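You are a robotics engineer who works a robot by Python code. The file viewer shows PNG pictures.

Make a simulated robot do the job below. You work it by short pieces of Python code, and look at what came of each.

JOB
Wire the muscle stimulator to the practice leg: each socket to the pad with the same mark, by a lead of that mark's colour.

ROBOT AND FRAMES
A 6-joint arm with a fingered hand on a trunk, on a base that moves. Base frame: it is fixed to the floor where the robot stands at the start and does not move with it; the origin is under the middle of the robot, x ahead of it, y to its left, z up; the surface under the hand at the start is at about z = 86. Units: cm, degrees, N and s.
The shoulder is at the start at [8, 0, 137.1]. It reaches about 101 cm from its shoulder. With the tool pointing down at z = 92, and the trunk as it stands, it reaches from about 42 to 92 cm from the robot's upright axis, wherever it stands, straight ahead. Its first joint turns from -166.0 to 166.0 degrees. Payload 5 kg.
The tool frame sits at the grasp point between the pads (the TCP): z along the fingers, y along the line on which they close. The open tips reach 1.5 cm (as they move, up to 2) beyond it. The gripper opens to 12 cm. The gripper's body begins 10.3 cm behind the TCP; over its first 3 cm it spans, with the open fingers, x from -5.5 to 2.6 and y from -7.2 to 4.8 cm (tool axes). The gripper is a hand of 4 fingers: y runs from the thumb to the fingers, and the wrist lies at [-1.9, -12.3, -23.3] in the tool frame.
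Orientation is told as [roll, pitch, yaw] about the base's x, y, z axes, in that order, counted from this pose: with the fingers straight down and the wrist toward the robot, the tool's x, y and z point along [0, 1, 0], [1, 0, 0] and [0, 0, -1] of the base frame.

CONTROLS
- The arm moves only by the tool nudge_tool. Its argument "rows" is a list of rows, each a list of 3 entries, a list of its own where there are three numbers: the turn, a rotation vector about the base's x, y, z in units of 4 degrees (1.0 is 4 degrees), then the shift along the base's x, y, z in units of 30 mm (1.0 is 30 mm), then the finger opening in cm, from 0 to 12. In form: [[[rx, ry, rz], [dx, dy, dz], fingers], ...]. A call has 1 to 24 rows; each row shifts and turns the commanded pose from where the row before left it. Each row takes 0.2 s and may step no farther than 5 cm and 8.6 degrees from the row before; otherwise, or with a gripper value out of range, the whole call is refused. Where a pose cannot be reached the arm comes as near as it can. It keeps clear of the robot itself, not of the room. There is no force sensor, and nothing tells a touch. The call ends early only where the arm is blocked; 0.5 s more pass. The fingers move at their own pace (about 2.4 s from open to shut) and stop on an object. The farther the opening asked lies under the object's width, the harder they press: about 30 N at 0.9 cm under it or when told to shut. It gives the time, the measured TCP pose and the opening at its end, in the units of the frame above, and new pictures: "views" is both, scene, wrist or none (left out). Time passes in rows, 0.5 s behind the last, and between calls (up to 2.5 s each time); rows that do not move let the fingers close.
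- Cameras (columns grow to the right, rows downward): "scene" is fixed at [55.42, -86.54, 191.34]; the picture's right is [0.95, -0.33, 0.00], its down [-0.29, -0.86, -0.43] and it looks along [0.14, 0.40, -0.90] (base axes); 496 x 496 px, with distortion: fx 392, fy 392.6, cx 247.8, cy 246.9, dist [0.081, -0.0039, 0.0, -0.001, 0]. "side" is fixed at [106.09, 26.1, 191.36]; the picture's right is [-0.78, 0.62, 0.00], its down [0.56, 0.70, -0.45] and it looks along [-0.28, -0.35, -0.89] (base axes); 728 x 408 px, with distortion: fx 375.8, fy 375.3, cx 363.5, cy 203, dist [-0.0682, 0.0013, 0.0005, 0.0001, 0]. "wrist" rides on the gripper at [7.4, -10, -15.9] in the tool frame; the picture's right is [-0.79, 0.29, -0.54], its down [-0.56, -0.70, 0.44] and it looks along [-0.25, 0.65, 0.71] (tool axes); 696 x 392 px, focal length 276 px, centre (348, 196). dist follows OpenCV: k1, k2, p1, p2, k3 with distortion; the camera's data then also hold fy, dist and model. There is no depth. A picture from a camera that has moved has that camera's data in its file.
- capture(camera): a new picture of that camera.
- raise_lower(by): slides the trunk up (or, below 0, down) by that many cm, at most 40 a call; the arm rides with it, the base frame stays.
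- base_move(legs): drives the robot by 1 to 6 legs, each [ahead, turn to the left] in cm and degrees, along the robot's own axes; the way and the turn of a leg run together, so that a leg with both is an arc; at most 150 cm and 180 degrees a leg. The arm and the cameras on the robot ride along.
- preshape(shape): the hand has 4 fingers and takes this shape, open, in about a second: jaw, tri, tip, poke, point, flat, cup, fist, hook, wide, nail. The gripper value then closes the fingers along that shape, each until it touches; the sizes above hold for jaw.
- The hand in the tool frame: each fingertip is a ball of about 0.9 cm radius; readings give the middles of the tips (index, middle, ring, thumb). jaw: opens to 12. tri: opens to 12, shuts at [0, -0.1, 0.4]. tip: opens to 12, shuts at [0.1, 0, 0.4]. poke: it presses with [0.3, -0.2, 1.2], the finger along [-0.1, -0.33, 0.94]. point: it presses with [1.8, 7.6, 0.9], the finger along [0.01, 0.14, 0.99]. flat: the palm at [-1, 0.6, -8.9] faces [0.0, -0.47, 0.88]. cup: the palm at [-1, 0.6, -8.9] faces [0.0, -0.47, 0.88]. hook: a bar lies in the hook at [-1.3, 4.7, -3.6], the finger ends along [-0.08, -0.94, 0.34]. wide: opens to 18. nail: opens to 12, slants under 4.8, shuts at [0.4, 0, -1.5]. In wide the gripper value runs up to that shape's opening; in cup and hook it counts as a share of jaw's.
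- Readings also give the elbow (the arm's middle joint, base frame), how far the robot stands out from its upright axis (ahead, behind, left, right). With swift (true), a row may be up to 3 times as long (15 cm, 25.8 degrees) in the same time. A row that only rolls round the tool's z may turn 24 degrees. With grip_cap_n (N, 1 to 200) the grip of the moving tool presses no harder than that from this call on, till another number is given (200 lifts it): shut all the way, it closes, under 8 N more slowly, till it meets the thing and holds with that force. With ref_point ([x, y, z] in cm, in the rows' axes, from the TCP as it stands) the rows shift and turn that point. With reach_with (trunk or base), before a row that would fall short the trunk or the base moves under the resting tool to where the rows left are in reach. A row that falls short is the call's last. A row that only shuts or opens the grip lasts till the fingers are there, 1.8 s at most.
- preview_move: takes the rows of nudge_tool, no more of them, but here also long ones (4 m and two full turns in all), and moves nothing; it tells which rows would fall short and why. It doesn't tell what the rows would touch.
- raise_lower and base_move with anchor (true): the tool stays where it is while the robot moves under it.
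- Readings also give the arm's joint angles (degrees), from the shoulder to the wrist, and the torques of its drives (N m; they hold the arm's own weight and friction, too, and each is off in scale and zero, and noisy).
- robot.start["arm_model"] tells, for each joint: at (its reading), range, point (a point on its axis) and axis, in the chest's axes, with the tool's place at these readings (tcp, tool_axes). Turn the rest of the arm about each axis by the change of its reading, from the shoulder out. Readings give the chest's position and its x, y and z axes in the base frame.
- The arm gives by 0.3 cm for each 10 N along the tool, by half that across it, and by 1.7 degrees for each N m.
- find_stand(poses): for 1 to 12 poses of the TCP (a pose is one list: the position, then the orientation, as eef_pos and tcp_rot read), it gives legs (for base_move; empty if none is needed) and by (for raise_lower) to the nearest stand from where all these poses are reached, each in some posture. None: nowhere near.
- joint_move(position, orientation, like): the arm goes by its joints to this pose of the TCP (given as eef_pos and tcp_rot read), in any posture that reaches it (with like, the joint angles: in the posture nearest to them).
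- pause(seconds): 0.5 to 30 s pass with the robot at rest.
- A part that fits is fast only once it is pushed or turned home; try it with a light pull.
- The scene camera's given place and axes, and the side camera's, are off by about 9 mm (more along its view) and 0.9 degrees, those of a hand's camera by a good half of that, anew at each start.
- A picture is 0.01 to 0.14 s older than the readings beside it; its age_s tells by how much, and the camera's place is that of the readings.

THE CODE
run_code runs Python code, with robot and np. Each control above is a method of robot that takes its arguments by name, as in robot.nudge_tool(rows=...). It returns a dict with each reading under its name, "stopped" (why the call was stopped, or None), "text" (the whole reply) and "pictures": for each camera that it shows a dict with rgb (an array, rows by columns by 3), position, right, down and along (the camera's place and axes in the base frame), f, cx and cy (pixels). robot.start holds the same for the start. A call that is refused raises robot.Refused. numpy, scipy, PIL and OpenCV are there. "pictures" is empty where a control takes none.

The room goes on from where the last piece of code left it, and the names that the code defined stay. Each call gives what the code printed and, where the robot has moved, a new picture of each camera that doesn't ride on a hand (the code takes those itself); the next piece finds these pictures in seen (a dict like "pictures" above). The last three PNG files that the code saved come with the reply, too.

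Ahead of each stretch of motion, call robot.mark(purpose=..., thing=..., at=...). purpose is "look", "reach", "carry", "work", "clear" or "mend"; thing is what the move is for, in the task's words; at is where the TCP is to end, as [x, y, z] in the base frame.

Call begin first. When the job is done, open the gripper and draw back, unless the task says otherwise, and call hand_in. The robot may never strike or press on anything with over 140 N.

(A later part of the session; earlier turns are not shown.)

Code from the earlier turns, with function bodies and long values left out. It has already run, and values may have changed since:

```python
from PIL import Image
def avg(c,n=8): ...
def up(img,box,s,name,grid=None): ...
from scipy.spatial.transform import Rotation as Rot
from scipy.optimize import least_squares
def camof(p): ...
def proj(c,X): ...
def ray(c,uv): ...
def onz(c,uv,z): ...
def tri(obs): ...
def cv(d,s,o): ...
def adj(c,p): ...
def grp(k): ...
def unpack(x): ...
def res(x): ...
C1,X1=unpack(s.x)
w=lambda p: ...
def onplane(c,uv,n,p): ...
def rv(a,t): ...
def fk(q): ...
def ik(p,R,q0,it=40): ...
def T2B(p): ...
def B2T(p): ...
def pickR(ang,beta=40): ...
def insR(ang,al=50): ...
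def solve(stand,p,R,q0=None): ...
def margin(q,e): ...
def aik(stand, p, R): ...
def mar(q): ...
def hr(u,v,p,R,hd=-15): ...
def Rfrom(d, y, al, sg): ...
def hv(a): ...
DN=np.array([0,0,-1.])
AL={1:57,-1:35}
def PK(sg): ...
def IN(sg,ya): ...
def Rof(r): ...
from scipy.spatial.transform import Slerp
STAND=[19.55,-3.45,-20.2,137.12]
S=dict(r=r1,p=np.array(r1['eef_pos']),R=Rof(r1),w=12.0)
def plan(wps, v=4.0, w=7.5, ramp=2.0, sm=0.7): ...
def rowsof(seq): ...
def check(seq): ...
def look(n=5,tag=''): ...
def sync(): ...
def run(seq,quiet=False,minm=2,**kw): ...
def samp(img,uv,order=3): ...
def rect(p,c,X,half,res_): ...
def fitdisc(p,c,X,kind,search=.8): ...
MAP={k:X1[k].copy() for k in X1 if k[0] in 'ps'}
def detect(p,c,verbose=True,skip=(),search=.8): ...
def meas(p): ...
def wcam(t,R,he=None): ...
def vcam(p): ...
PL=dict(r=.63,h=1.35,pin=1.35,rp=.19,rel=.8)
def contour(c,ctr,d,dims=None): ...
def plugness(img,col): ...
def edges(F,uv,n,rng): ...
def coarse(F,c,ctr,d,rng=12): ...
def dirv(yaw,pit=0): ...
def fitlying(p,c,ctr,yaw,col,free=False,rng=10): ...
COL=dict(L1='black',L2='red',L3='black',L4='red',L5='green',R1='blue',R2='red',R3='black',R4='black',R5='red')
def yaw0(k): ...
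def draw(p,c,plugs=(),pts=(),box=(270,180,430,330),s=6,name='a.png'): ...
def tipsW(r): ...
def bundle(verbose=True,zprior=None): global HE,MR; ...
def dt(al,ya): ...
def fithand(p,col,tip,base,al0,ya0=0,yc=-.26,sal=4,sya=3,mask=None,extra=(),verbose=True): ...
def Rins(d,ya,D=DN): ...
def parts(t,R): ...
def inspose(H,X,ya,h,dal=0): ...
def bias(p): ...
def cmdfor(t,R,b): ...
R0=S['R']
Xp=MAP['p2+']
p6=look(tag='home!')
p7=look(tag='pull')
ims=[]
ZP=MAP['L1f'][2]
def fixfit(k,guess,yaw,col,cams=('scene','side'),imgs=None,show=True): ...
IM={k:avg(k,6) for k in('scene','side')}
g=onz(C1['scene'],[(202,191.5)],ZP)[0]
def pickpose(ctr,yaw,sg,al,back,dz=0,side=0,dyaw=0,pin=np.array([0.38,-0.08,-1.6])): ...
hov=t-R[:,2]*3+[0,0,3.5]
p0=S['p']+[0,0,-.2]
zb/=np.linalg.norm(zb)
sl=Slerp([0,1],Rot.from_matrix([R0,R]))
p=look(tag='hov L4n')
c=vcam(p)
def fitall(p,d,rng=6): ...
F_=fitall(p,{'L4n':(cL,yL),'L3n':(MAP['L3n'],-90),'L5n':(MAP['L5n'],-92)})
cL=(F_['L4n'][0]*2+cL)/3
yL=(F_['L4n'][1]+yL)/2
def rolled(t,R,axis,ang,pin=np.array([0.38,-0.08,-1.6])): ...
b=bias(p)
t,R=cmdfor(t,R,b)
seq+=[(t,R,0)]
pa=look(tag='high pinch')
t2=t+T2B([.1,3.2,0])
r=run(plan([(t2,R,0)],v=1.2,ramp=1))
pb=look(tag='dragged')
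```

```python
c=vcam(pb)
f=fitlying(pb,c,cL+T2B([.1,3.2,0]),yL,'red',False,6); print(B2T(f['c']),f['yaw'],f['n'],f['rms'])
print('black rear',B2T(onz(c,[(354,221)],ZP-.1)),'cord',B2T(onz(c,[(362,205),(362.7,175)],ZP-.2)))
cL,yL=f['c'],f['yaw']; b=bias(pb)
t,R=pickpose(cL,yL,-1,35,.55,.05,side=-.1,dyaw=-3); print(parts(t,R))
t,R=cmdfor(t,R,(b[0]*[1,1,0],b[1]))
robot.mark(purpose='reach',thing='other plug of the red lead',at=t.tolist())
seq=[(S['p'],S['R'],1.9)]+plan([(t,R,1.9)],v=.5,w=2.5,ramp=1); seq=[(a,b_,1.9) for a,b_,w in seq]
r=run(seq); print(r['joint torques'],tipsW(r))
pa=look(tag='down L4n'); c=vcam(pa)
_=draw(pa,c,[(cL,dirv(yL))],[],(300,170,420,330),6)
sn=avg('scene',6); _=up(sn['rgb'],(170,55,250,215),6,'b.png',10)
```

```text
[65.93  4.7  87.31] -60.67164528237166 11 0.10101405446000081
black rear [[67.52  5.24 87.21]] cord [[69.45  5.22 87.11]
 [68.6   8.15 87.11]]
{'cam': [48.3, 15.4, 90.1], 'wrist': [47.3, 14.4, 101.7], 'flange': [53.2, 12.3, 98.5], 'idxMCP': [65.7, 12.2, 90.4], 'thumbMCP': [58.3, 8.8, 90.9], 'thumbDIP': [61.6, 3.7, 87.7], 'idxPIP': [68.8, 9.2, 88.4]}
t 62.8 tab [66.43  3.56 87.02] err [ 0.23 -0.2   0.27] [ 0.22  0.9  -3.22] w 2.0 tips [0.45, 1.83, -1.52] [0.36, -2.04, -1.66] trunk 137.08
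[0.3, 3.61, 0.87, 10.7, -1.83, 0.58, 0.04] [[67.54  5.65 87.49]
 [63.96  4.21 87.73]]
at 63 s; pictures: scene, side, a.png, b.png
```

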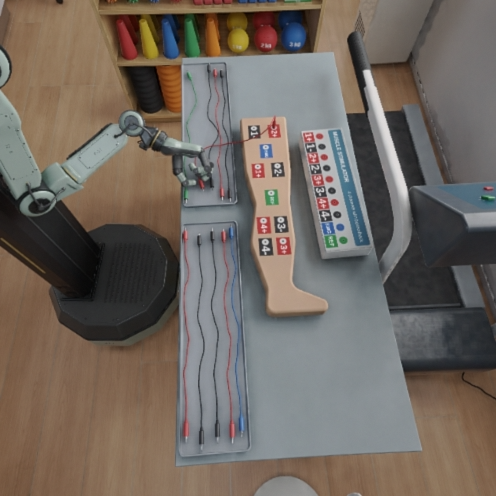

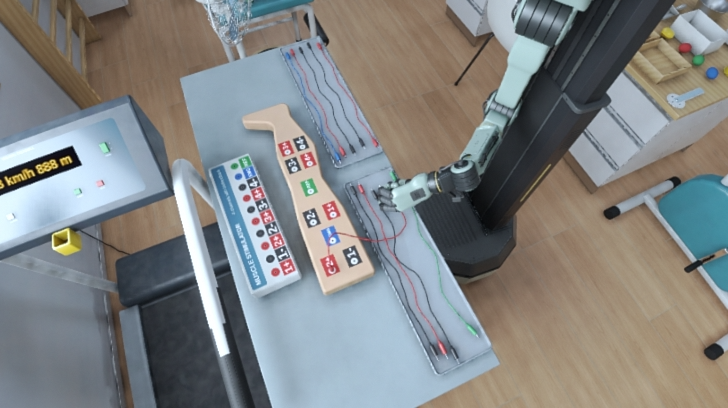

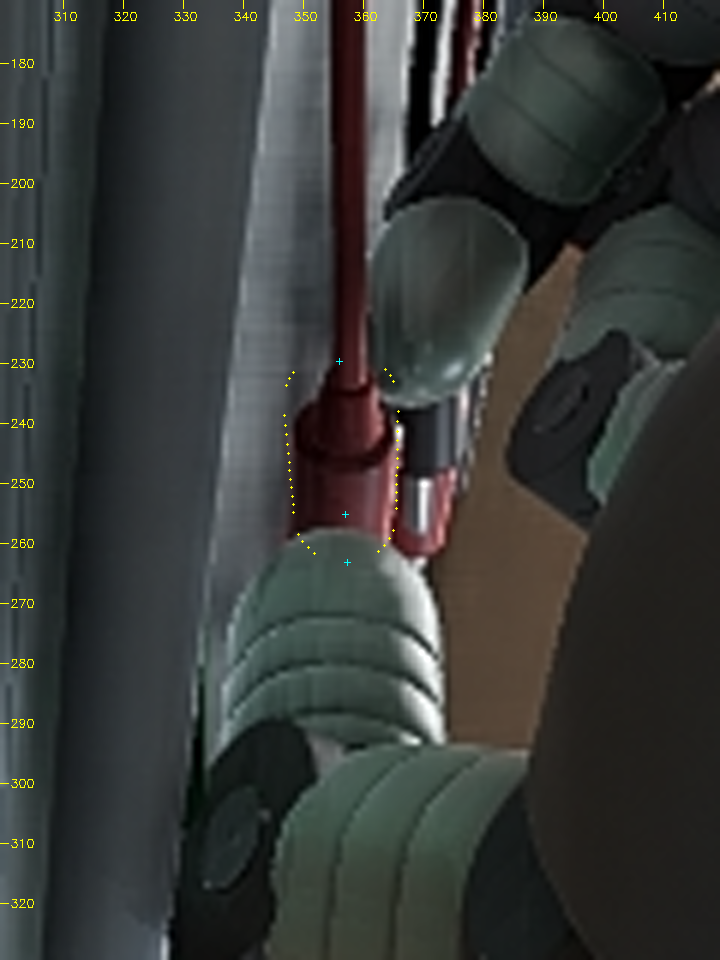

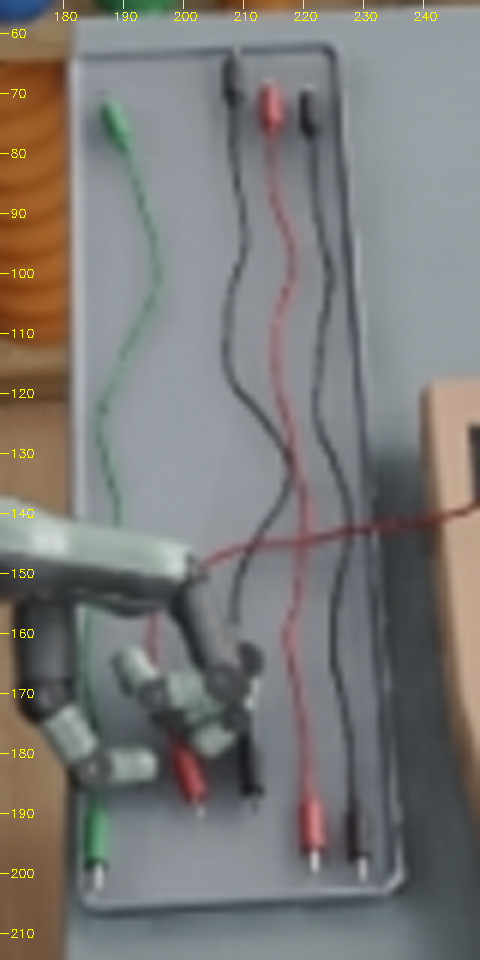

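```python
print(S['r']['text'])
IM={'scene':sn,'side':avg('side',6)}
g=onz(C1['scene'],[(200.7,183.5)],ZP)[0]
cS,yS=fixfit('L4n',g,-72,'red',cams=('scene',),imgs=IM)
print(B2T(onz(C1['scene'],[(203,189.8),(202.3,187.5)],ZP)))
t,R=meas(pa); print('pinch',B2T(t+R@[.4,-.1,-1.6]),'y yaw',np.degrees(np.arctan2(*B2T(R[:,1])[1::-1])))
d=ray(c,(356.5,241.5))[0]; print([B2T(c['t']+d*s_) for s_ in(17,18,19,20)])
_=draw(pa,c,[(cS,dirv(yS))],[],(330,215,390,275),12)
_=up(sn['rgb'],(175,160,225,205),16,'b.png',10)
```

```text
time_s: 62.8
eef_pos: [65.09, -13.76, 87.02]
tcp_rot: [-54.8, 1.2, 7.9]
width: 2.0
shape: nail
fingertips: [[0.45, 1.83, -1.52], [-1.11, -0.4, -5.42], [-3.32, -0.85, -6.52], [0.36, -2.04, -1.66]]
joint angles: [-40.2, -17.7, 0.0, 122.7, -53.1, -72.4, -6.7]
joint torques: [0.3, 3.61, 0.87, 10.7, -1.83, 0.58, 0.04]
elbow: [18.9, -9.1, 97.42]
joints allow a turn about the tool's z of: [90.0, -80.0]
trunk travel left (down, up): [-65.1, 18.9]
robot x, y, heading: [19.23, -3.53, -20.2]
stands out: [51.0, 29.6, 33.8, 33.8]
chest position: [19.66, -3.42, 137.08]
chest axes: [[0.9385, -0.3454, -0.0001], [0.3454, 0.9385, -0.0001], [0.0001, 0.0, 1.0]]
L4n scene [66.58  3.74] -75.7 0.55
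[[67.13  1.51 87.31]
 [66.92  2.39 87.31]]
pinch [65.68  4.93 87.68] y yaw 22.877786192749454
[array([64.9 ,  5.77, 87.43]), array([65.71,  5.21, 87.29]), array([66.53,  4.65, 87.14]), array([67.35,  4.09, 86.99])]
at 63 s; pictures: a.png, b.png
```

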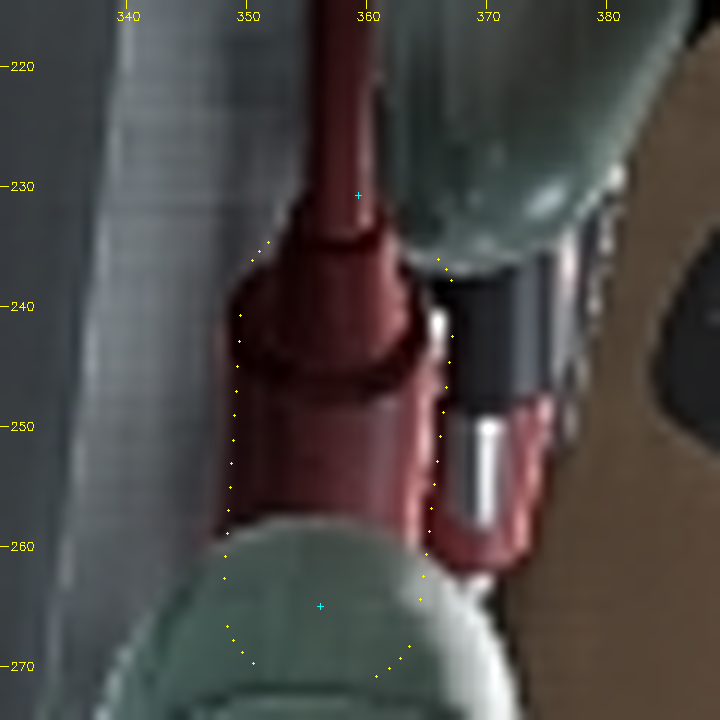

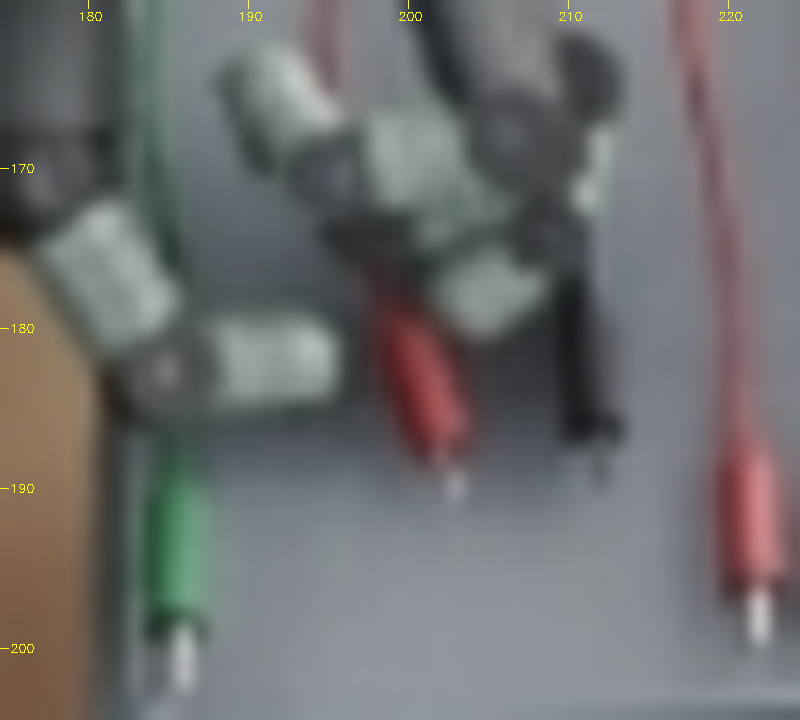

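```python
cL=T2B([66.4,3.95,ZP]); yL=-75
t,R=pickpose(cL,yL,-1,35,.6,.15,side=-.25); print(parts(t,R))
t=t-T2B([.1,.08,0])
r=run([((t+S['p'])/2+[0,0,.3],Slerp([0,1],Rot.from_matrix([S['R'],R]))(.6).as_matrix(),1.9),(t+[0,0,.15],R,1.9),(t,R,1.9),(t,R,0)],grip_cap_n=5); print(r['joint torques'],tipsW(r))
pb=look(tag='closed L4n'); c=vcam(pb)
_=draw(pb,c,[(cL,dirv(yL))],[],(320,200,400,290),8)
```

```text
{'cam': [51.1, 17.9, 90.2], 'wrist': [49.9, 17.2, 101.8], 'flange': [55.3, 13.9, 98.6], 'idxMCP': [67.5, 11.4, 90.5], 'thumbMCP': [59.6, 9.5, 91.0], 'thumbDIP': [61.8, 3.9, 87.8], 'idxPIP': [70.0, 7.8, 88.5]}
t 65.4 tab [66.47  2.77 87.06] err [ 0.09 -0.16  0.21] [ 0.13  1.16 -3.1 ] w 0.45 tips [0.49, 1.03, -1.42] [0.25, -1.54, -1.74] trunk 137.08
[-0.02, 4.65, 0.98, 10.18, -2.09, 0.43, 0.03] [[67.19  4.39 87.46]
 [64.65  3.98 87.89]]
at 65 s; pictures: scene, side, a.png
```

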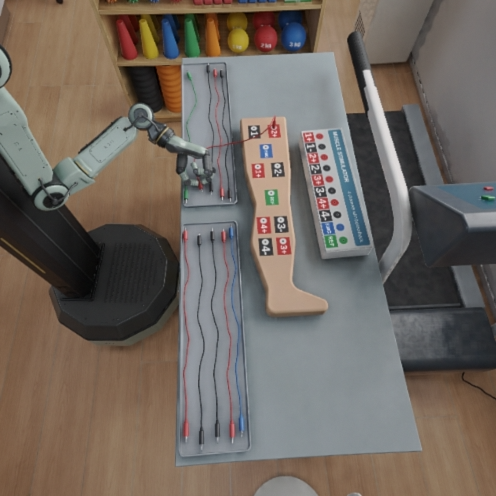

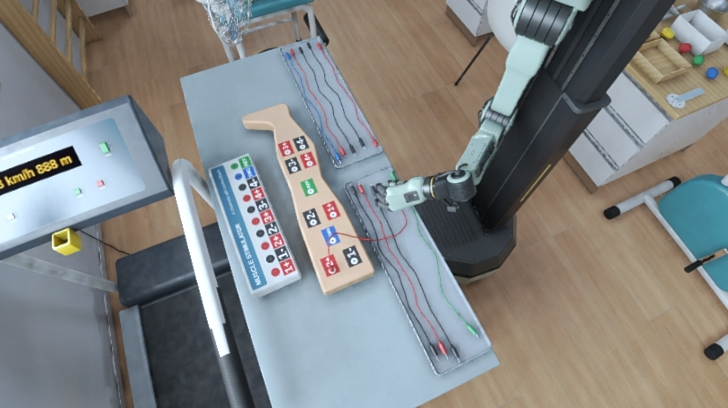

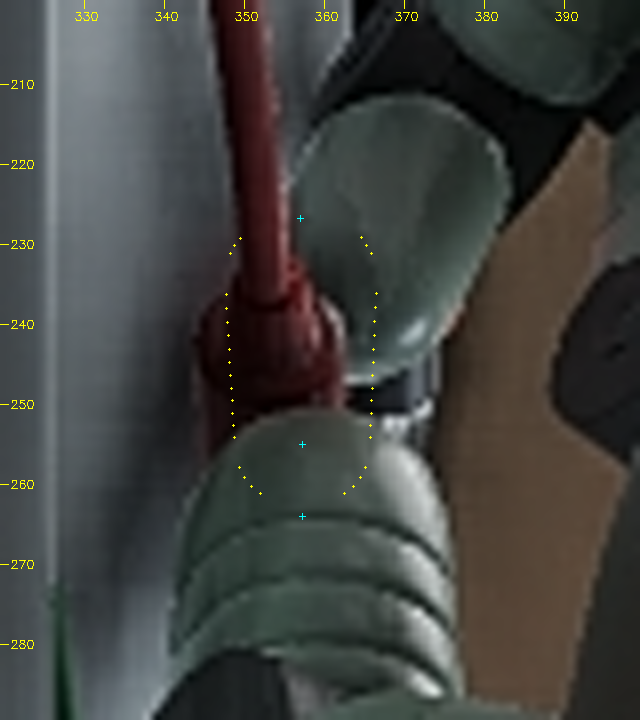

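```python
robot.mark(purpose='carry',thing='red plug to socket 2+',at=(MAP['s2+']+[0,0,2]).tolist())
p0=S['p'].copy()
r=run([(p0+T2B([0,0,.8*i]),S['R'],0) for i in(.5,1.3,2.3,3.2)]); print(r['joint torques'],tipsW(r))
pc=look(tag='lift L4n')
Image.fromarray(np.hstack([up(x['rgb'],(320,200,400,290),8,None,10) for x in(pb,pc)])).save('a.png')
```

```text
t 66.7 tab [66.58  2.83 89.57] err [ 0.2  -0.1   0.16] [ 0.13  1.16 -3.1 ] w 0.44 tips [0.49, 1.03, -1.42] [0.25, -1.54, -1.74] trunk 137.08
[0.24, 4.94, 0.92, 10.49, -2.04, 0.56, 0.0] [[67.3   4.45 89.97]
 [64.76  4.04 90.4 ]]
at 67 s; pictures: scene, side, a.png
```

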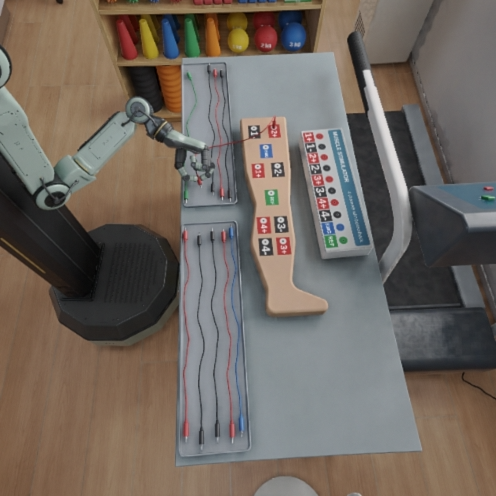

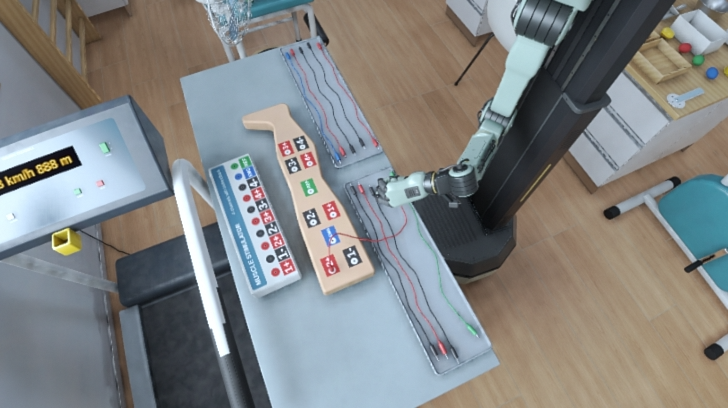

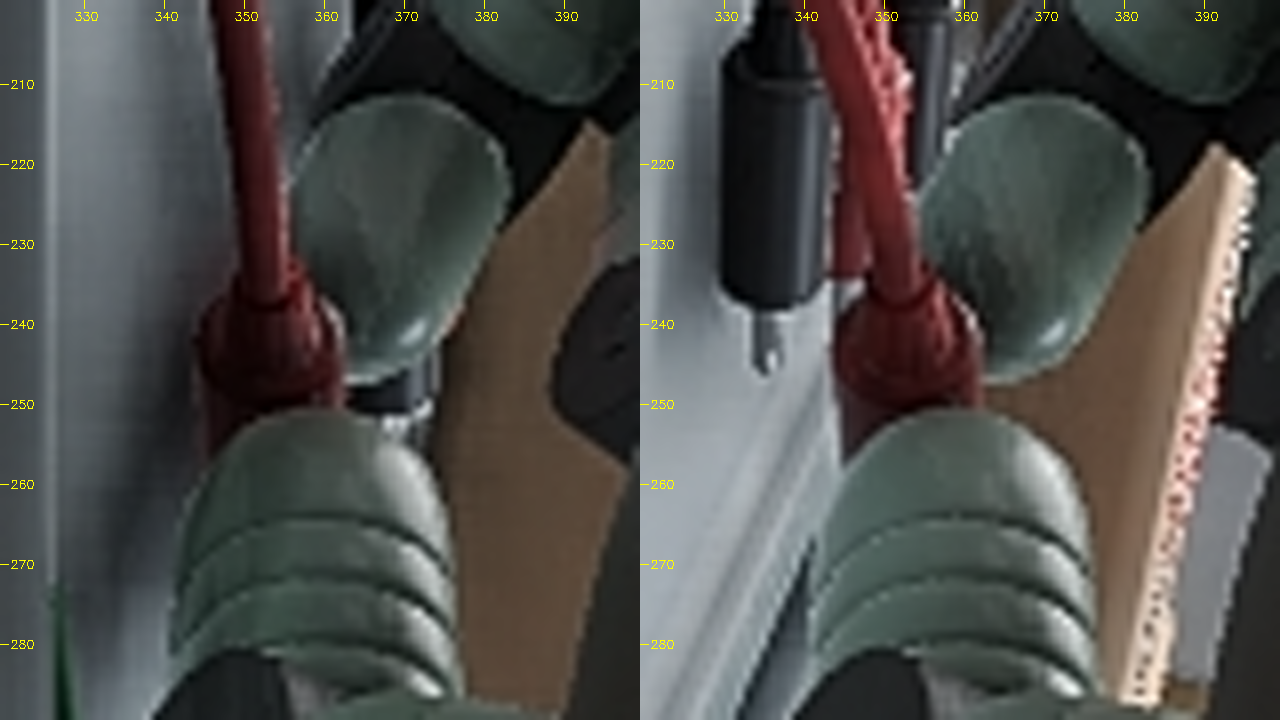

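```python
p0=S['p'].copy()
r=run([(p0+T2B([.1*i,-.2*i,.5*i]),S['R'],0) for i in(.6,1.5,2.4,3.2,3.8)],grip_cap_n=15); print(r['joint torques'],tipsW(r))
pe=look(tag='firm L4n')
Image.fromarray(np.hstack([up(x['rgb'],(333,220,378,265),14,None,5) for x in(pc,pe)])).save('a.png')
sn=avg('scene',8); _=up(sn['rgb'],(175,150,225,200),14,'b.png',10)
```

```text
t 68.1 tab [66.97  1.91 91.47] err [ 0.21 -0.26  0.16] [ 0.13  1.16 -3.1 ] w 0.34 tips [0.49, 1.03, -1.42] [0.22, -1.46, -1.66] trunk 137.08
[0.12, 4.48, 1.16, 10.33, -2.09, 0.7, 0.01] [[67.69  3.53 91.87]
 [65.25  3.06 92.28]]
at 68 s; pictures: scene, side, a.png, b.png
```

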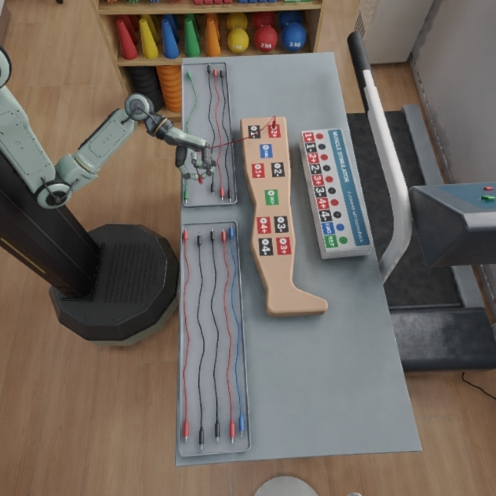

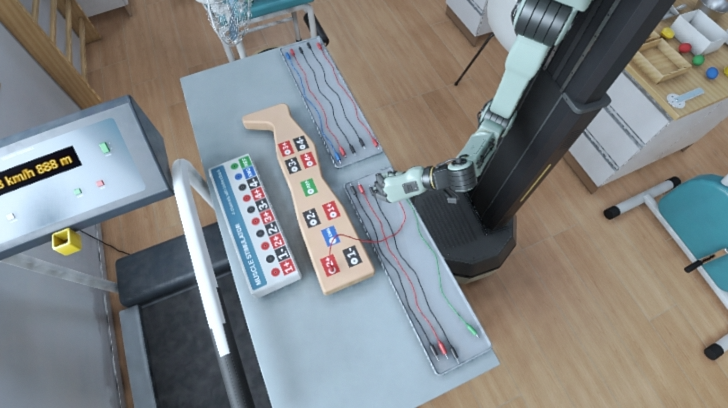

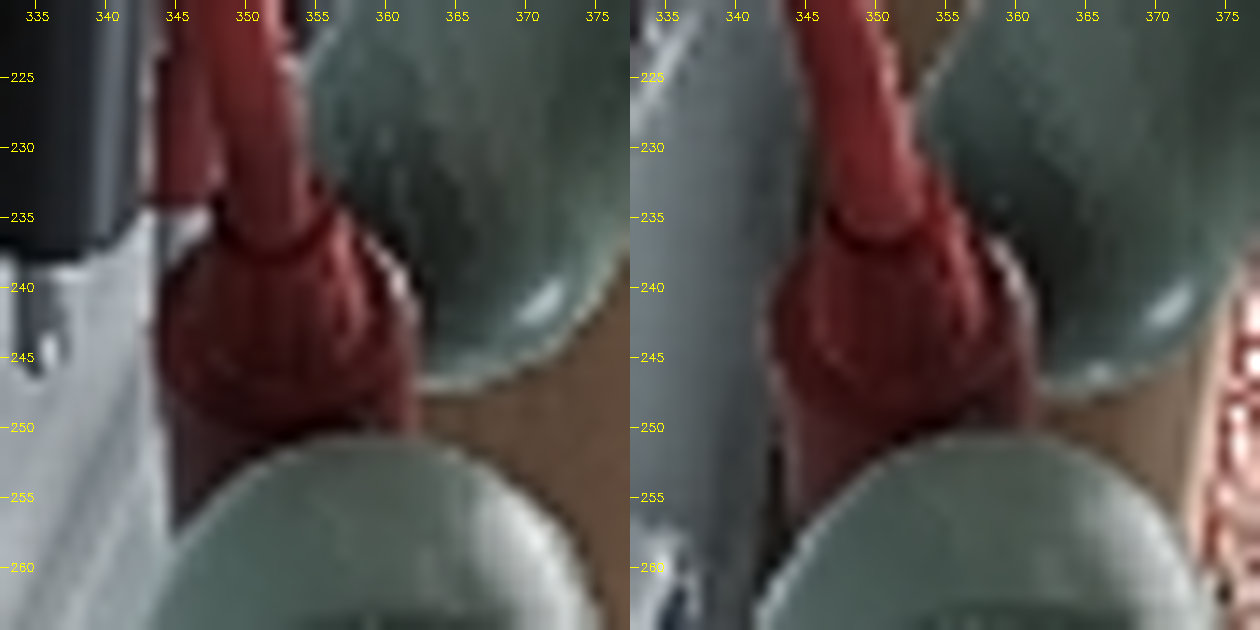

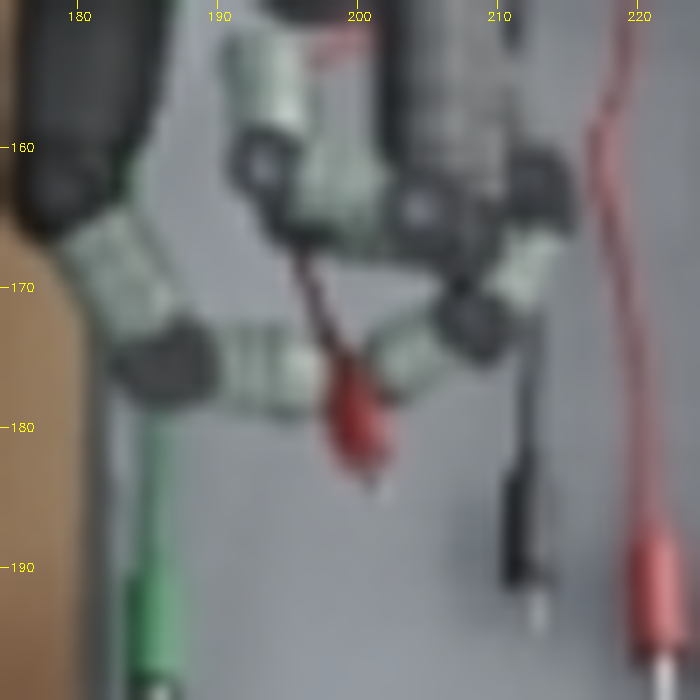

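```python
PL['rel']=.78
def fitrear(p,col,rear,junc,al0=-35,ya0=3,yc=-.22,sal=5,sya=3,fixed=(),verbose=True,pts=()):
    c0=wcam(np.zeros(3),np.eye(3)); F=plugness(p['f32'],col)
    b=onplane(c0,[rear],[0,1,0],[0,yc,0])[0]; x=np.r_[b+PL['h']*dt(al0,ya0),al0,ya0]
    t,R=p.get('pose') or meas(p)
    mask=lambda uv:(np.hypot(uv[:,0]-358,np.minimum(uv[:,1]-267,0))>19)
    for it,rg in enumerate((0,2,1.5,1.5)):
        uv,n=contour(c0,x[:3],dt(*x[3:]))
        if rg: e,ok=edges(F,uv,n,rg); ok&=mask(uv)
        else: e,ok=uv,np.zeros(len(uv),bool)
        def rs(y):
            d=dt(*y[3:]); u=contour(c0,y[:3],d)[0]; pin=y[:3]+d*((np.array([.4,0,-1.5])-y[:3])@d)
            ax=proj(c0,np.array([y[:3]-d*PL['h'],y[:3]-d*(PL['h']+PL['rel'])]))
            ex=[(proj(C1[cn],t+R@(y[:3]+d*s_))[0]-np.array(q))/sg for cn,q,s_,sg in fixed]
            for q in pts:   # points on a side line
                L=[(u[0],u[11]),(u[12],u[23])]; ex.append([min([abs(np.cross(np.r_[(b_-a_)/np.linalg.norm(b_-a_),0],np.r_[np.array(q)-a_,0])[2]) for a_,b_ in L])/.3])
            return np.concatenate([((u-e)*n).sum(1)[ok]/.4,*ex,(ax[0]-rear)/.4,(ax[1]-junc)/.4,[(pin[1]-yc)/.07,(y[3]-al0)/sal,(y[4]-ya0)/sya]])
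        s=least_squares(rs,x,loss='soft_l1'); x=s.x
    d=dt(*x[3:]); sd=np.sqrt(np.diag(np.linalg.inv(s.jac.T@s.jac)))
    out=dict(c=x[:3],d=d,al=x[3],ya=x[4],tip=x[:3]+d*(PL['h']+PL['pin'])); pin=(x[:3]-[.4,-.2,-1.52])
    if verbose: print('in hand',x,'sd',sd,'tip',out['tip'],'n',ok.sum(),'res',s.fun[-7:],'pinch behind centre %.2f off axis %.2f'%(pin@d,np.linalg.norm(pin-d*(pin@d))))
    return out
H=fitrear(pe,'red',(351.5,242.0),(350.2,233.8),pts=[(343.7,255),(361.1,249)])
t,R=meas(pe); print(proj(C1['scene'],t+np.array([H['c']+H['d']*s_ for s_ in(-1.37,0,1.37,2.75)])@R.T))
def resync(p):
    t,R=p.get('pose') or meas(p); S['p']=t.copy(); S['R']=R.copy()
resync(pe)
YA=-20
t,R=inspose(H,MAP['s2+'],YA,5); print(parts(t,R))
def holdR(H,yaw,pit,ya):  # pin direction by heading and pitch, closing line by heading
    return Rins(H['d'],ya,dirv(yaw,pit))
seq=plan([(T2B([72,-4,103]),holdR(H,-85,-5,5),0),(T2B([88,-9,111]),holdR(H,-90,-15,0),0),(T2B([103,0,109]),holdR(H,-100,-30,-10),0),(t,R,0,.9)],v=3.2,w=7); print(check(seq)); print([parts(a,b)['cam'] for a,b,w in seq][::3])
```

```text
in hand [  0.26  -0.3   -0.49 -41.21  -5.14] sd [0.05 0.07 0.08 1.39 2.3 ] tip [-1.54 -0.55  1.57] n 13 res [-0.21  0.57  0.7   0.48 -0.   -1.24 -2.71] pinch behind centre 0.87 off axis 0.57
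[[199.03 176.03]
 [199.59 179.38]
 [200.15 182.77]
 [200.72 186.22]]
{'cam': [92.5, 7.6, 116.0], 'wrist': [87.5, -2.8, 114.2], 'flange': [93.2, -0.9, 110.4], 'idxMCP': [107.0, 3.2, 106.8], 'thumbMCP': [99.1, 5.5, 106.2], 'thumbDIP': [101.6, 8.7, 100.6], 'idxPIP': [109.5, 4.9, 103.1]}
(28, 'margin', np.float64(10.0), 'min|q6|', 57, 'maxstep', 7)
[[52.8, 17.3, 96.2], [55.9, 13.8, 104.1], [62.0, 10.1, 112.2], [71.0, 7.3, 117.7], [80.2, 8.2, 120.9], [89.5, 12.5, 121.8], [93.0, 13.0, 122.1], [93.0, 11.1, 120.9], [92.8, 8.8, 118.2], [92.5, 7.6, 116.0]]
at 68 s; pictures: none, as the robot has not moved
```

```python
def planfit(wps,v=3.2,w=7,nmax=24,**k):
    for f in(1,1.08,1.16,1.24,1.35,1.45):
        seq=plan(wps,v=min(v*f,4.8),w=min(w*f,8.3),**k)
        if len(seq)<=nmax: break
    return seq
seq=planfit([(T2B([72,-4,103]),holdR(H,-85,-5,5),0),(T2B([88,-9,111]),holdR(H,-90,-15,0),0),(T2B([103,0,109]),holdR(H,-100,-35,-10),0),(t,R,0)]); print(check(seq))
r=run(seq)
p=look(tag='hov s2+'); c=vcam(p); o=detect(p,c); IM={k:avg(k,8) for k in('scene','side')}
_=draw(p,c,[],[MAP[k] for k in MAP if k[0] in'ps'],(200,130,440,392),4)
Image.fromarray(np.hstack([up(IM['scene']['rgb'],(230,70,370,220),5,None,10),up(IM['side']['rgb'],(230,190,370,340),5,None,10)])).save('b.png')
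```

```text
(24, 'margin', np.float64(9.7), 'min|q6|', 57, 'maxstep', 7)
t 73.4 tab [106.23   8.23  99.05] err [ 0.06 -0.06 -0.07] [0.13 0.11 0.01] w 0.01 tips [0.61, 0.52, -1.63] [0.29, -0.93, -1.91] trunk 137.09
   s1+ [260.67 323.73] [0.04 0.04] r 1.20 n 42 rms 0.005 con 101
   s1- [310.09 317.83] [0.02 0.02] r 1.20 n 48 rms 0.005 con 134
   s2+ [358.32 313.06] [-0.06  0.11] r 1.09 n 38 rms 0.032 con 41
at 74 s; pictures: scene, side, a.png, b.png
```

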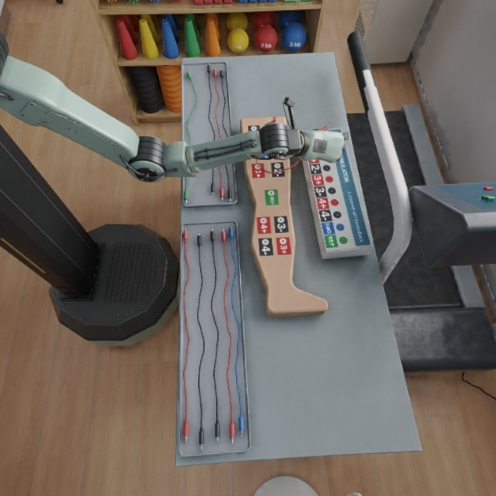

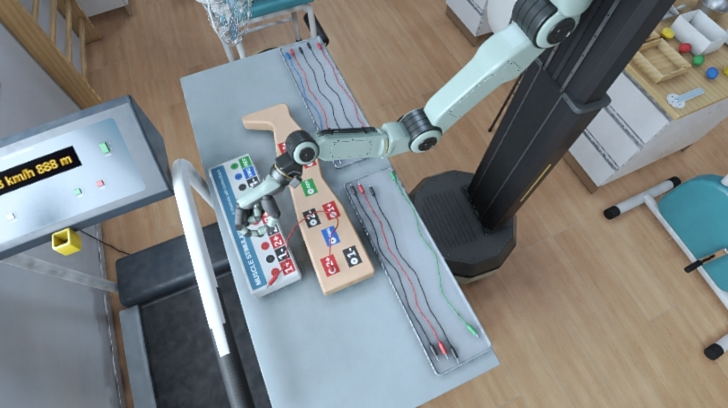

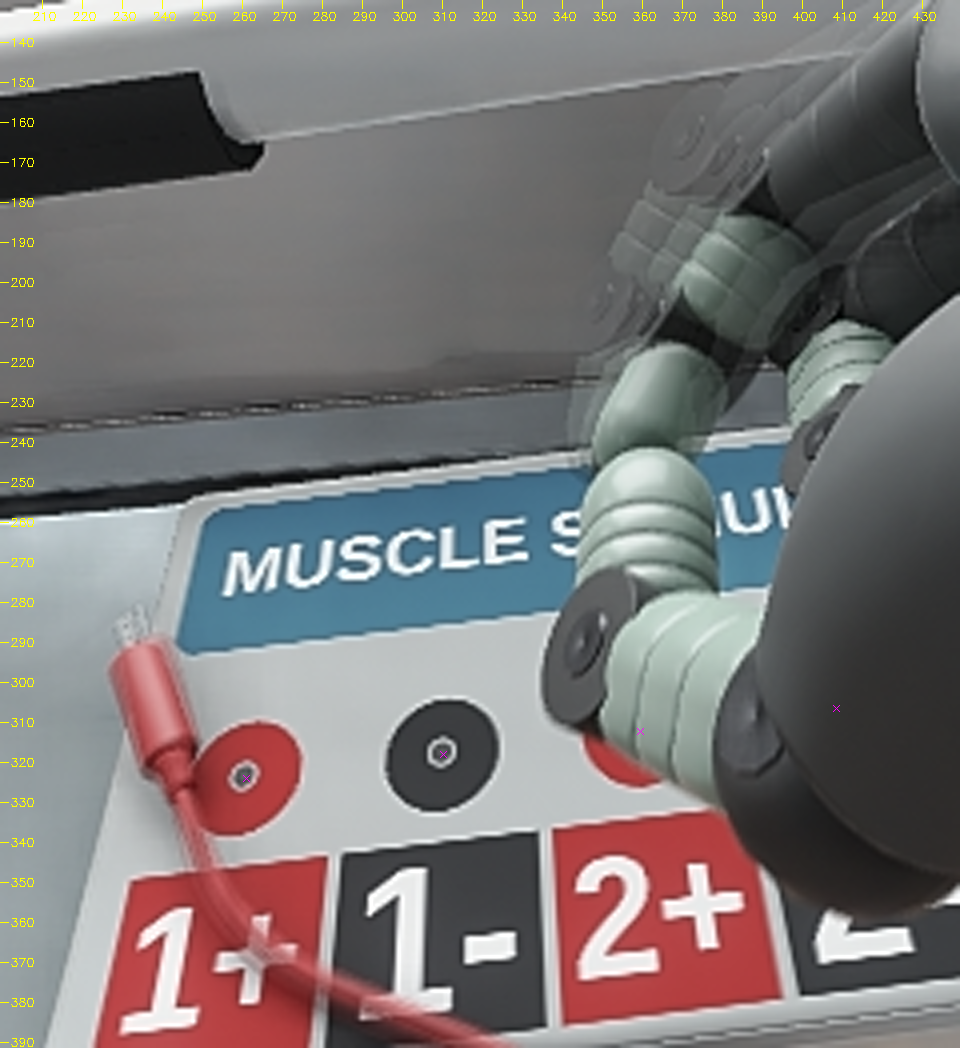

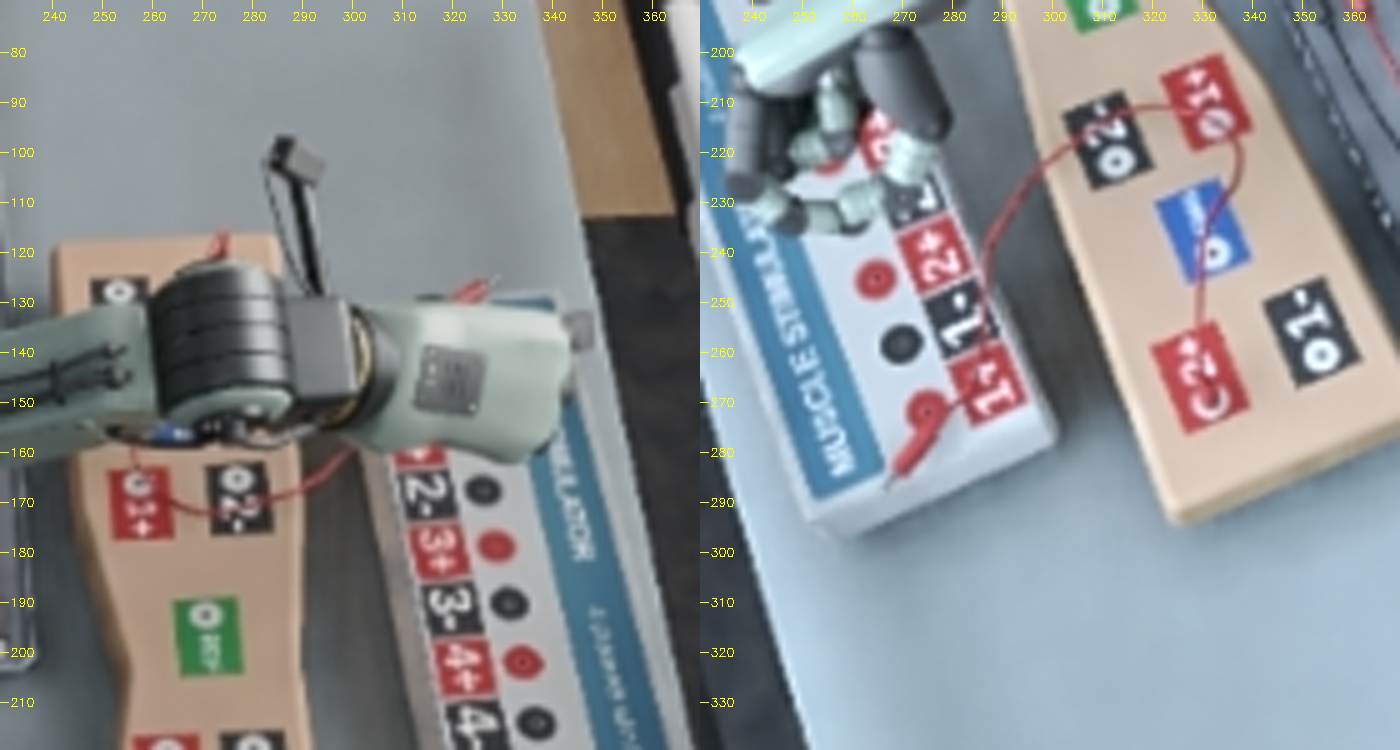

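```python
p=look(tag='dropped'); c=vcam(p); IM={k:avg(k,8) for k in('scene','side')}
o=detect(p,c); p['obs']={k:v for k,v in o.items() if k in('s1-',)}
ZS=MAP['s1+'][2]
g=onz(c,[(237,305)],ZS+.59)[0]; f=fitlying(p,c,g,30,'red',True,10); print(B2T(f['c']),f['yaw'],f['dims'],f['n'],f['rms'])
print('edge',B2T(onz(c,[(246,256),(222,345),(212,385)],ZS)))
_=draw(p,c,[(f['c'],dirv(f['yaw']))],[],(190,240,330,392),6)
Image.fromarray(np.hstack([up(IM['side']['rgb'],(240,190,370,320),6,None,10)])).save('b.png')
```

```text
s1+ [260.63 323.75] [0.04 0.04] r 1.20 n 42 rms 0.006 con 104
   s1- [310.04 317.88] [0.01 0.02] r 1.20 n 48 rms 0.005 con 134
[106.86  18.96  92.48] 30.82085965380948 [0.58 1.28] 38 0.049669601854380366
edge [[112.93  19.74  91.89]
 [104.04  19.56  91.89]
 [101.27  19.45  91.89]]
at 74 s; pictures: a.png, b.png
```

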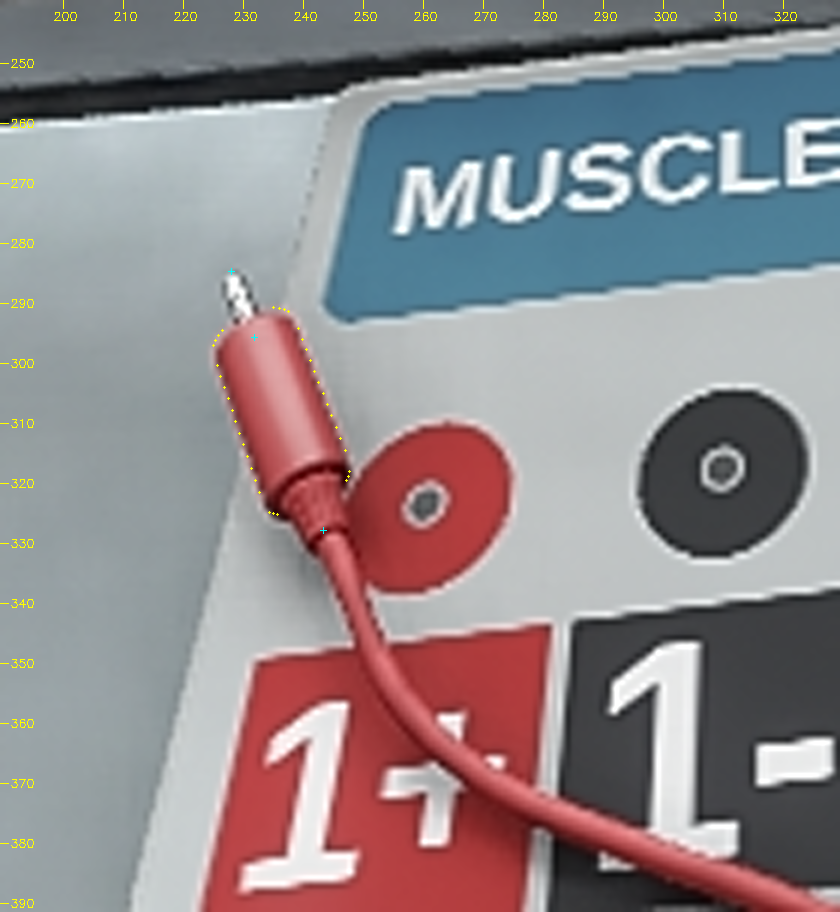

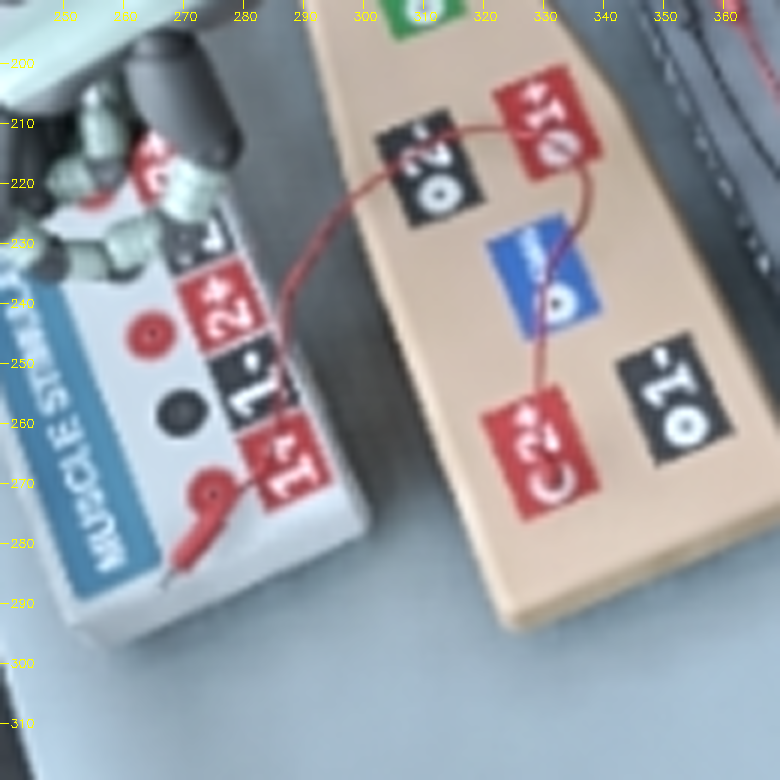

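```python
cD,yD=f['c'],f['yaw']; print(S['r']['chest position'])
STAND[3]=137.09
for dy in(0,-8,-15):
    t,R=pickpose(cD,yD,-1,35,.5,.25,dyaw=dy); print(dy,parts(t,R))
    for h in(137,132,127,122): print('  ',h,aik(STAND[:3]+[h],t,R))
t,R=pickpose(cD,yD,1,68,.5,.25); print(aik(STAND,t,R),parts(t,R))
# treadmill rail
print(B2T(tri([(C1['scene'],(364,72)),(C1['side'],(222,352))])), B2T(tri([(C1['scene'],(401,205)),(C1['side'],(181,180))])))
```

```text
[19.64, -3.42, 137.09]
0 {'cam': [97.5, 0.7, 95.5], 'wrist': [98.6, -0.2, 107.1], 'flange': [100.3, 5.8, 103.8], 'idxMCP': [99.3, 18.3, 95.8], 'thumbMCP': [103.3, 11.1, 96.3], 'thumbDIP': [108.2, 14.8, 93.1], 'idxPIP': [102.1, 21.6, 93.8]}
   137 None
   132 None
   127 [  -4.2    58.34   35.03   61.18  -77.8  -146.84]
   122 [  -4.2    58.59   42.89   59.91  -81.8  -139.66]
-8 {'cam': [95.1, 2.1, 95.5], 'wrist': [96.0, 1.1, 107.1], 'flange': [98.5, 6.8, 103.8], 'idxMCP': [99.4, 19.3, 95.8], 'thumbMCP': [102.3, 11.6, 96.3], 'thumbDIP': [107.6, 14.6, 93.1], 'idxPIP': [102.6, 22.2, 93.8]}
   137 [  -5.24   54.52   25.91   64.24  -63.83 -154.58]
   132 [  -5.24   51.2    41.19   59.66  -69.47 -143.08]
   127 [  -5.24   51.22   49.54   57.3   -73.85 -135.57]
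   122 [  -5.24   52.68   55.05   55.82  -77.7  -129.57]
-15 {'cam': [93.2, 3.6, 95.5], 'wrist': [93.9, 2.5, 107.1], 'flange': [97.2, 7.8, 103.8], 'idxMCP': [99.5, 20.1, 95.8], 'thumbMCP': [101.5, 12.2, 96.3], 'thumbDIP': [107.1, 14.5, 93.1], 'idxPIP': [103.0, 22.6, 93.8]}
   137 [  -6.45   46.89   41.28   59.37  -60.26 -142.48]
   132 [  -6.45   46.09   51.25   55.38  -65.21 -133.8 ]
   127 [  -6.45   46.93   58.03   52.81  -69.68 -127.12]
   122 [  -6.45   48.84   62.8    51.08  -73.8  -121.58]
[-25.01  49.39  44.48 -34.84 -69.03  91.9 ] {'cam': [101.8, 28.6, 109.8], 'wrist': [91.3, 23.9, 112.0], 'flange': [95.4, 21.3, 106.8], 'idxMCP': [106.8, 15.1, 99.5], 'thumbMCP': [102.2, 21.9, 99.9], 'thumbDIP': [104.1, 22.2, 93.3], 'idxPIP': [108.4, 14.4, 95.1]}
[121.09  33.24 101.09] [121.11 -16.09 100.84]
at 74 s; pictures: none, as the robot has not moved
```

```python
def resync_if(p,lim=1.2):
    b=bias(p)
    if np.degrees(Rot.from_matrix(b[1]).magnitude())>lim or np.linalg.norm(b[0])>.35: resync(p)
t,R=pickpose(cD,yD,-1,35,.45,.15,side=.2,dyaw=-6); t,R=rolled(t,R,hv(yD+180),-3.5); tD,RD=t,R
print(parts(t,R),aik(STAND,t,R),B2T(t+np.array([[.45,1.83,-1.52],[.36,-2.04,-1.66]])@R.T))
hov=t-R[:,2]*2+[0,0,2.5]
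robot.mark(purpose='mend',thing='fallen red plug',at=t.tolist())
Rm=Rfrom(hv(-20),hv(70),80,-1)
seq=planfit([(T2B([104.5,13,102]),Rm,2.0),(hov,R,2.0)],v=3,w=7.5); print(check(seq)); print([parts(a,b)['cam'] for a,b,w in seq][::3])
r=run(seq,grip_cap_n=4)
p=look(tag='hov drop'); c=vcam(p); o=detect(p,c)
f=fitlying(p,c,cD,yD,'red',False,6); print(B2T(f['c']),f['yaw'],f['n'],f['rms'])
_=draw(p,c,[(cD,dirv(yD))],[MAP['s1+']],(250,170,410,330),5)
```

```text
{'cam': [95.7, 1.8, 94.8], 'wrist': [97.0, 0.2, 106.3], 'flange': [99.3, 6.2, 103.3], 'idxMCP': [99.4, 19.1, 95.9], 'thumbMCP': [102.6, 11.5, 95.9], 'thumbDIP': [107.7, 14.9, 92.7], 'idxPIP': [102.5, 22.2, 94.0]} None [[105.61  20.65  92.64]
 [107.17  17.11  92.56]]
(24, 'margin', np.float64(26.0), 'min|q6|', 58, 'maxstep', 10)
[[92.4, 7.6, 116.0], [91.4, 7.6, 115.8], [90.6, 7.3, 115.9], [90.3, 6.8, 116.2], [90.5, 6.4, 116.9], [90.0, 5.2, 114.0], [90.4, 3.1, 106.9], [93.1, 1.4, 100.3]]
t 79.3 tab [106.31  18.9   95.75] err [ 0.04 -0.    0.08] [-0.09 -0.23  0.08] w 1.92 tips [0.39, 1.86, -1.54] [0.18, -1.92, -1.66] trunk 137.08
   s1+ [288.05 255.81] [0.3  0.03] r 1.22 n 48 rms 0.010 con 111
   s1- [252.56 306.32] [ 0.3  -0.05] r 1.22 n 48 rms 0.005 con 133
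[107.22  19.1   92.48] 31.651441660989185 36 0.09183477402527886
at 79 s; pictures: scene, side, a.png
```

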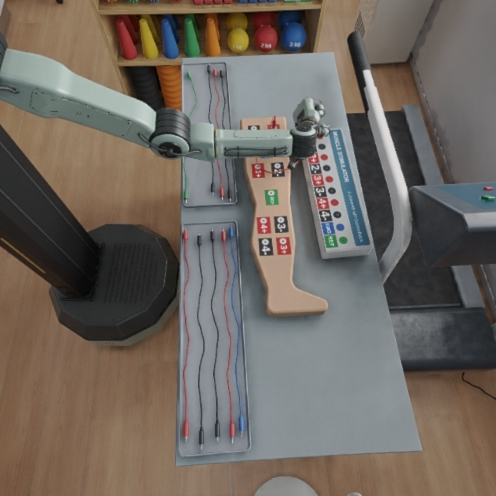

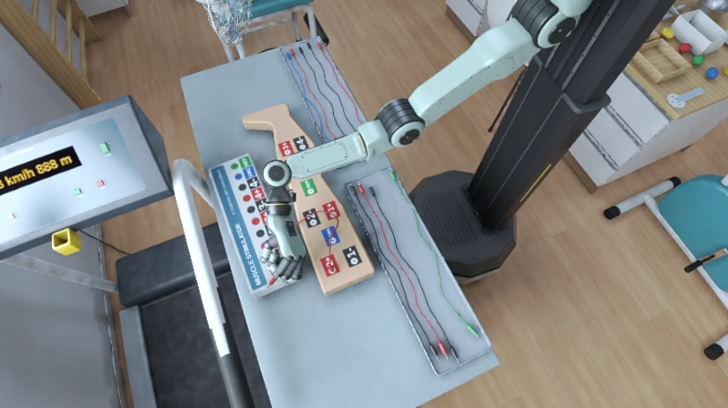

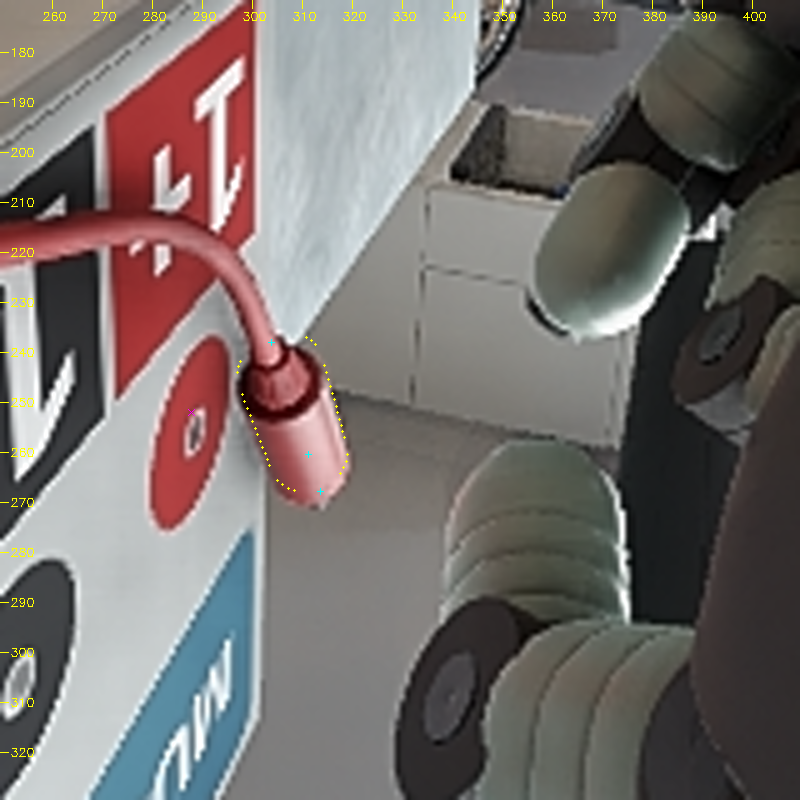

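```python
p['obs']=o; s=bundle(); ZS=MAP['s1+'][2]
f=fitlying(p,vcam(p),np.r_[cD[:2],ZS+.59],yD,'red',False,6); print(B2T(f['c']),f['yaw'],f['n'],f['rms'])
cD=(cD+f['c'])/2; cD[2]=ZS+.59; yD=31.2
b=bias(p); print(B2T(b[0]))
t,R=pickpose(cD,yD,-1,35,.45,.15,side=.2,dyaw=-10); t,R=rolled(t,R,hv(yD+180),-3); print(aik(STAND,t,R))
t,R=cmdfor(t,R,b)
seq=plan([(t+[0,0,1],R,2.0),(t,R,2.0,.5)],v=1.5,w=3); print(check(seq))
r=run(seq,grip_cap_n=4); print(r['joint torques'],tipsW(r))
pa=look(tag='down drop')
r=run([(t,R,0)]); print(r['joint torques'],tipsW(r))
pb=look(tag='closed drop')
Image.fromarray(np.hstack([draw(x,vcam(x),[(cD,dirv(yD))],[],(320,200,400,290),8,None) for x in(pa,pb)])).save('a.png')
```

```text
HE [-0.19  0.05 -0.27 -0.28 -0.01  0.7 ] sd [0.07 0.07 0.05 0.04 0.04 0.06] z [91.1  91.89 87.31] [0.05 0.05 0.07] xy sd [0.07 0.05] rms 0.5 pose dev [0.08 0.04 0.02 0.03 0.02 0.04]
[106.93  19.1   92.48] 31.68256241910069 36 0.09199360297374505
[-0.23 -0.01  0.05]
[  -5.2    55.17   23.35   66.95  -62.7  -154.39]
(6, 'margin', np.float64(14.6), 'min|q6|', 62, 'maxstep', 5)
t 81.0 tab [108.05  19.53  91.97] err [-0.   -0.11  0.  ] [ 0.21 -0.01  0.2 ] w 2.02 tips [0.39, 1.86, -1.54] [0.11, -1.96, -1.73] trunk 137.23
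[-0.18, 19.93, 0.97, 8.21, 1.09, -0.08, 0.1] [[106.    20.69  92.66]
 [107.41  17.12  92.77]]
t 82.5 tab [108.17  19.75  92.03] err [0.13 0.11 0.06] [ 0.21 -0.01  0.2 ] w 0.69 tips [0.46, 1.09, -1.4] [0.12, -1.59, -1.78] trunk 137.22
[0.12, 19.62, 1.03, 7.64, 1.16, -0.22, 0.11] [[106.48  20.23  92.53]
 [107.36  17.67  92.88]]
at 82 s; pictures: scene, side, a.png
```

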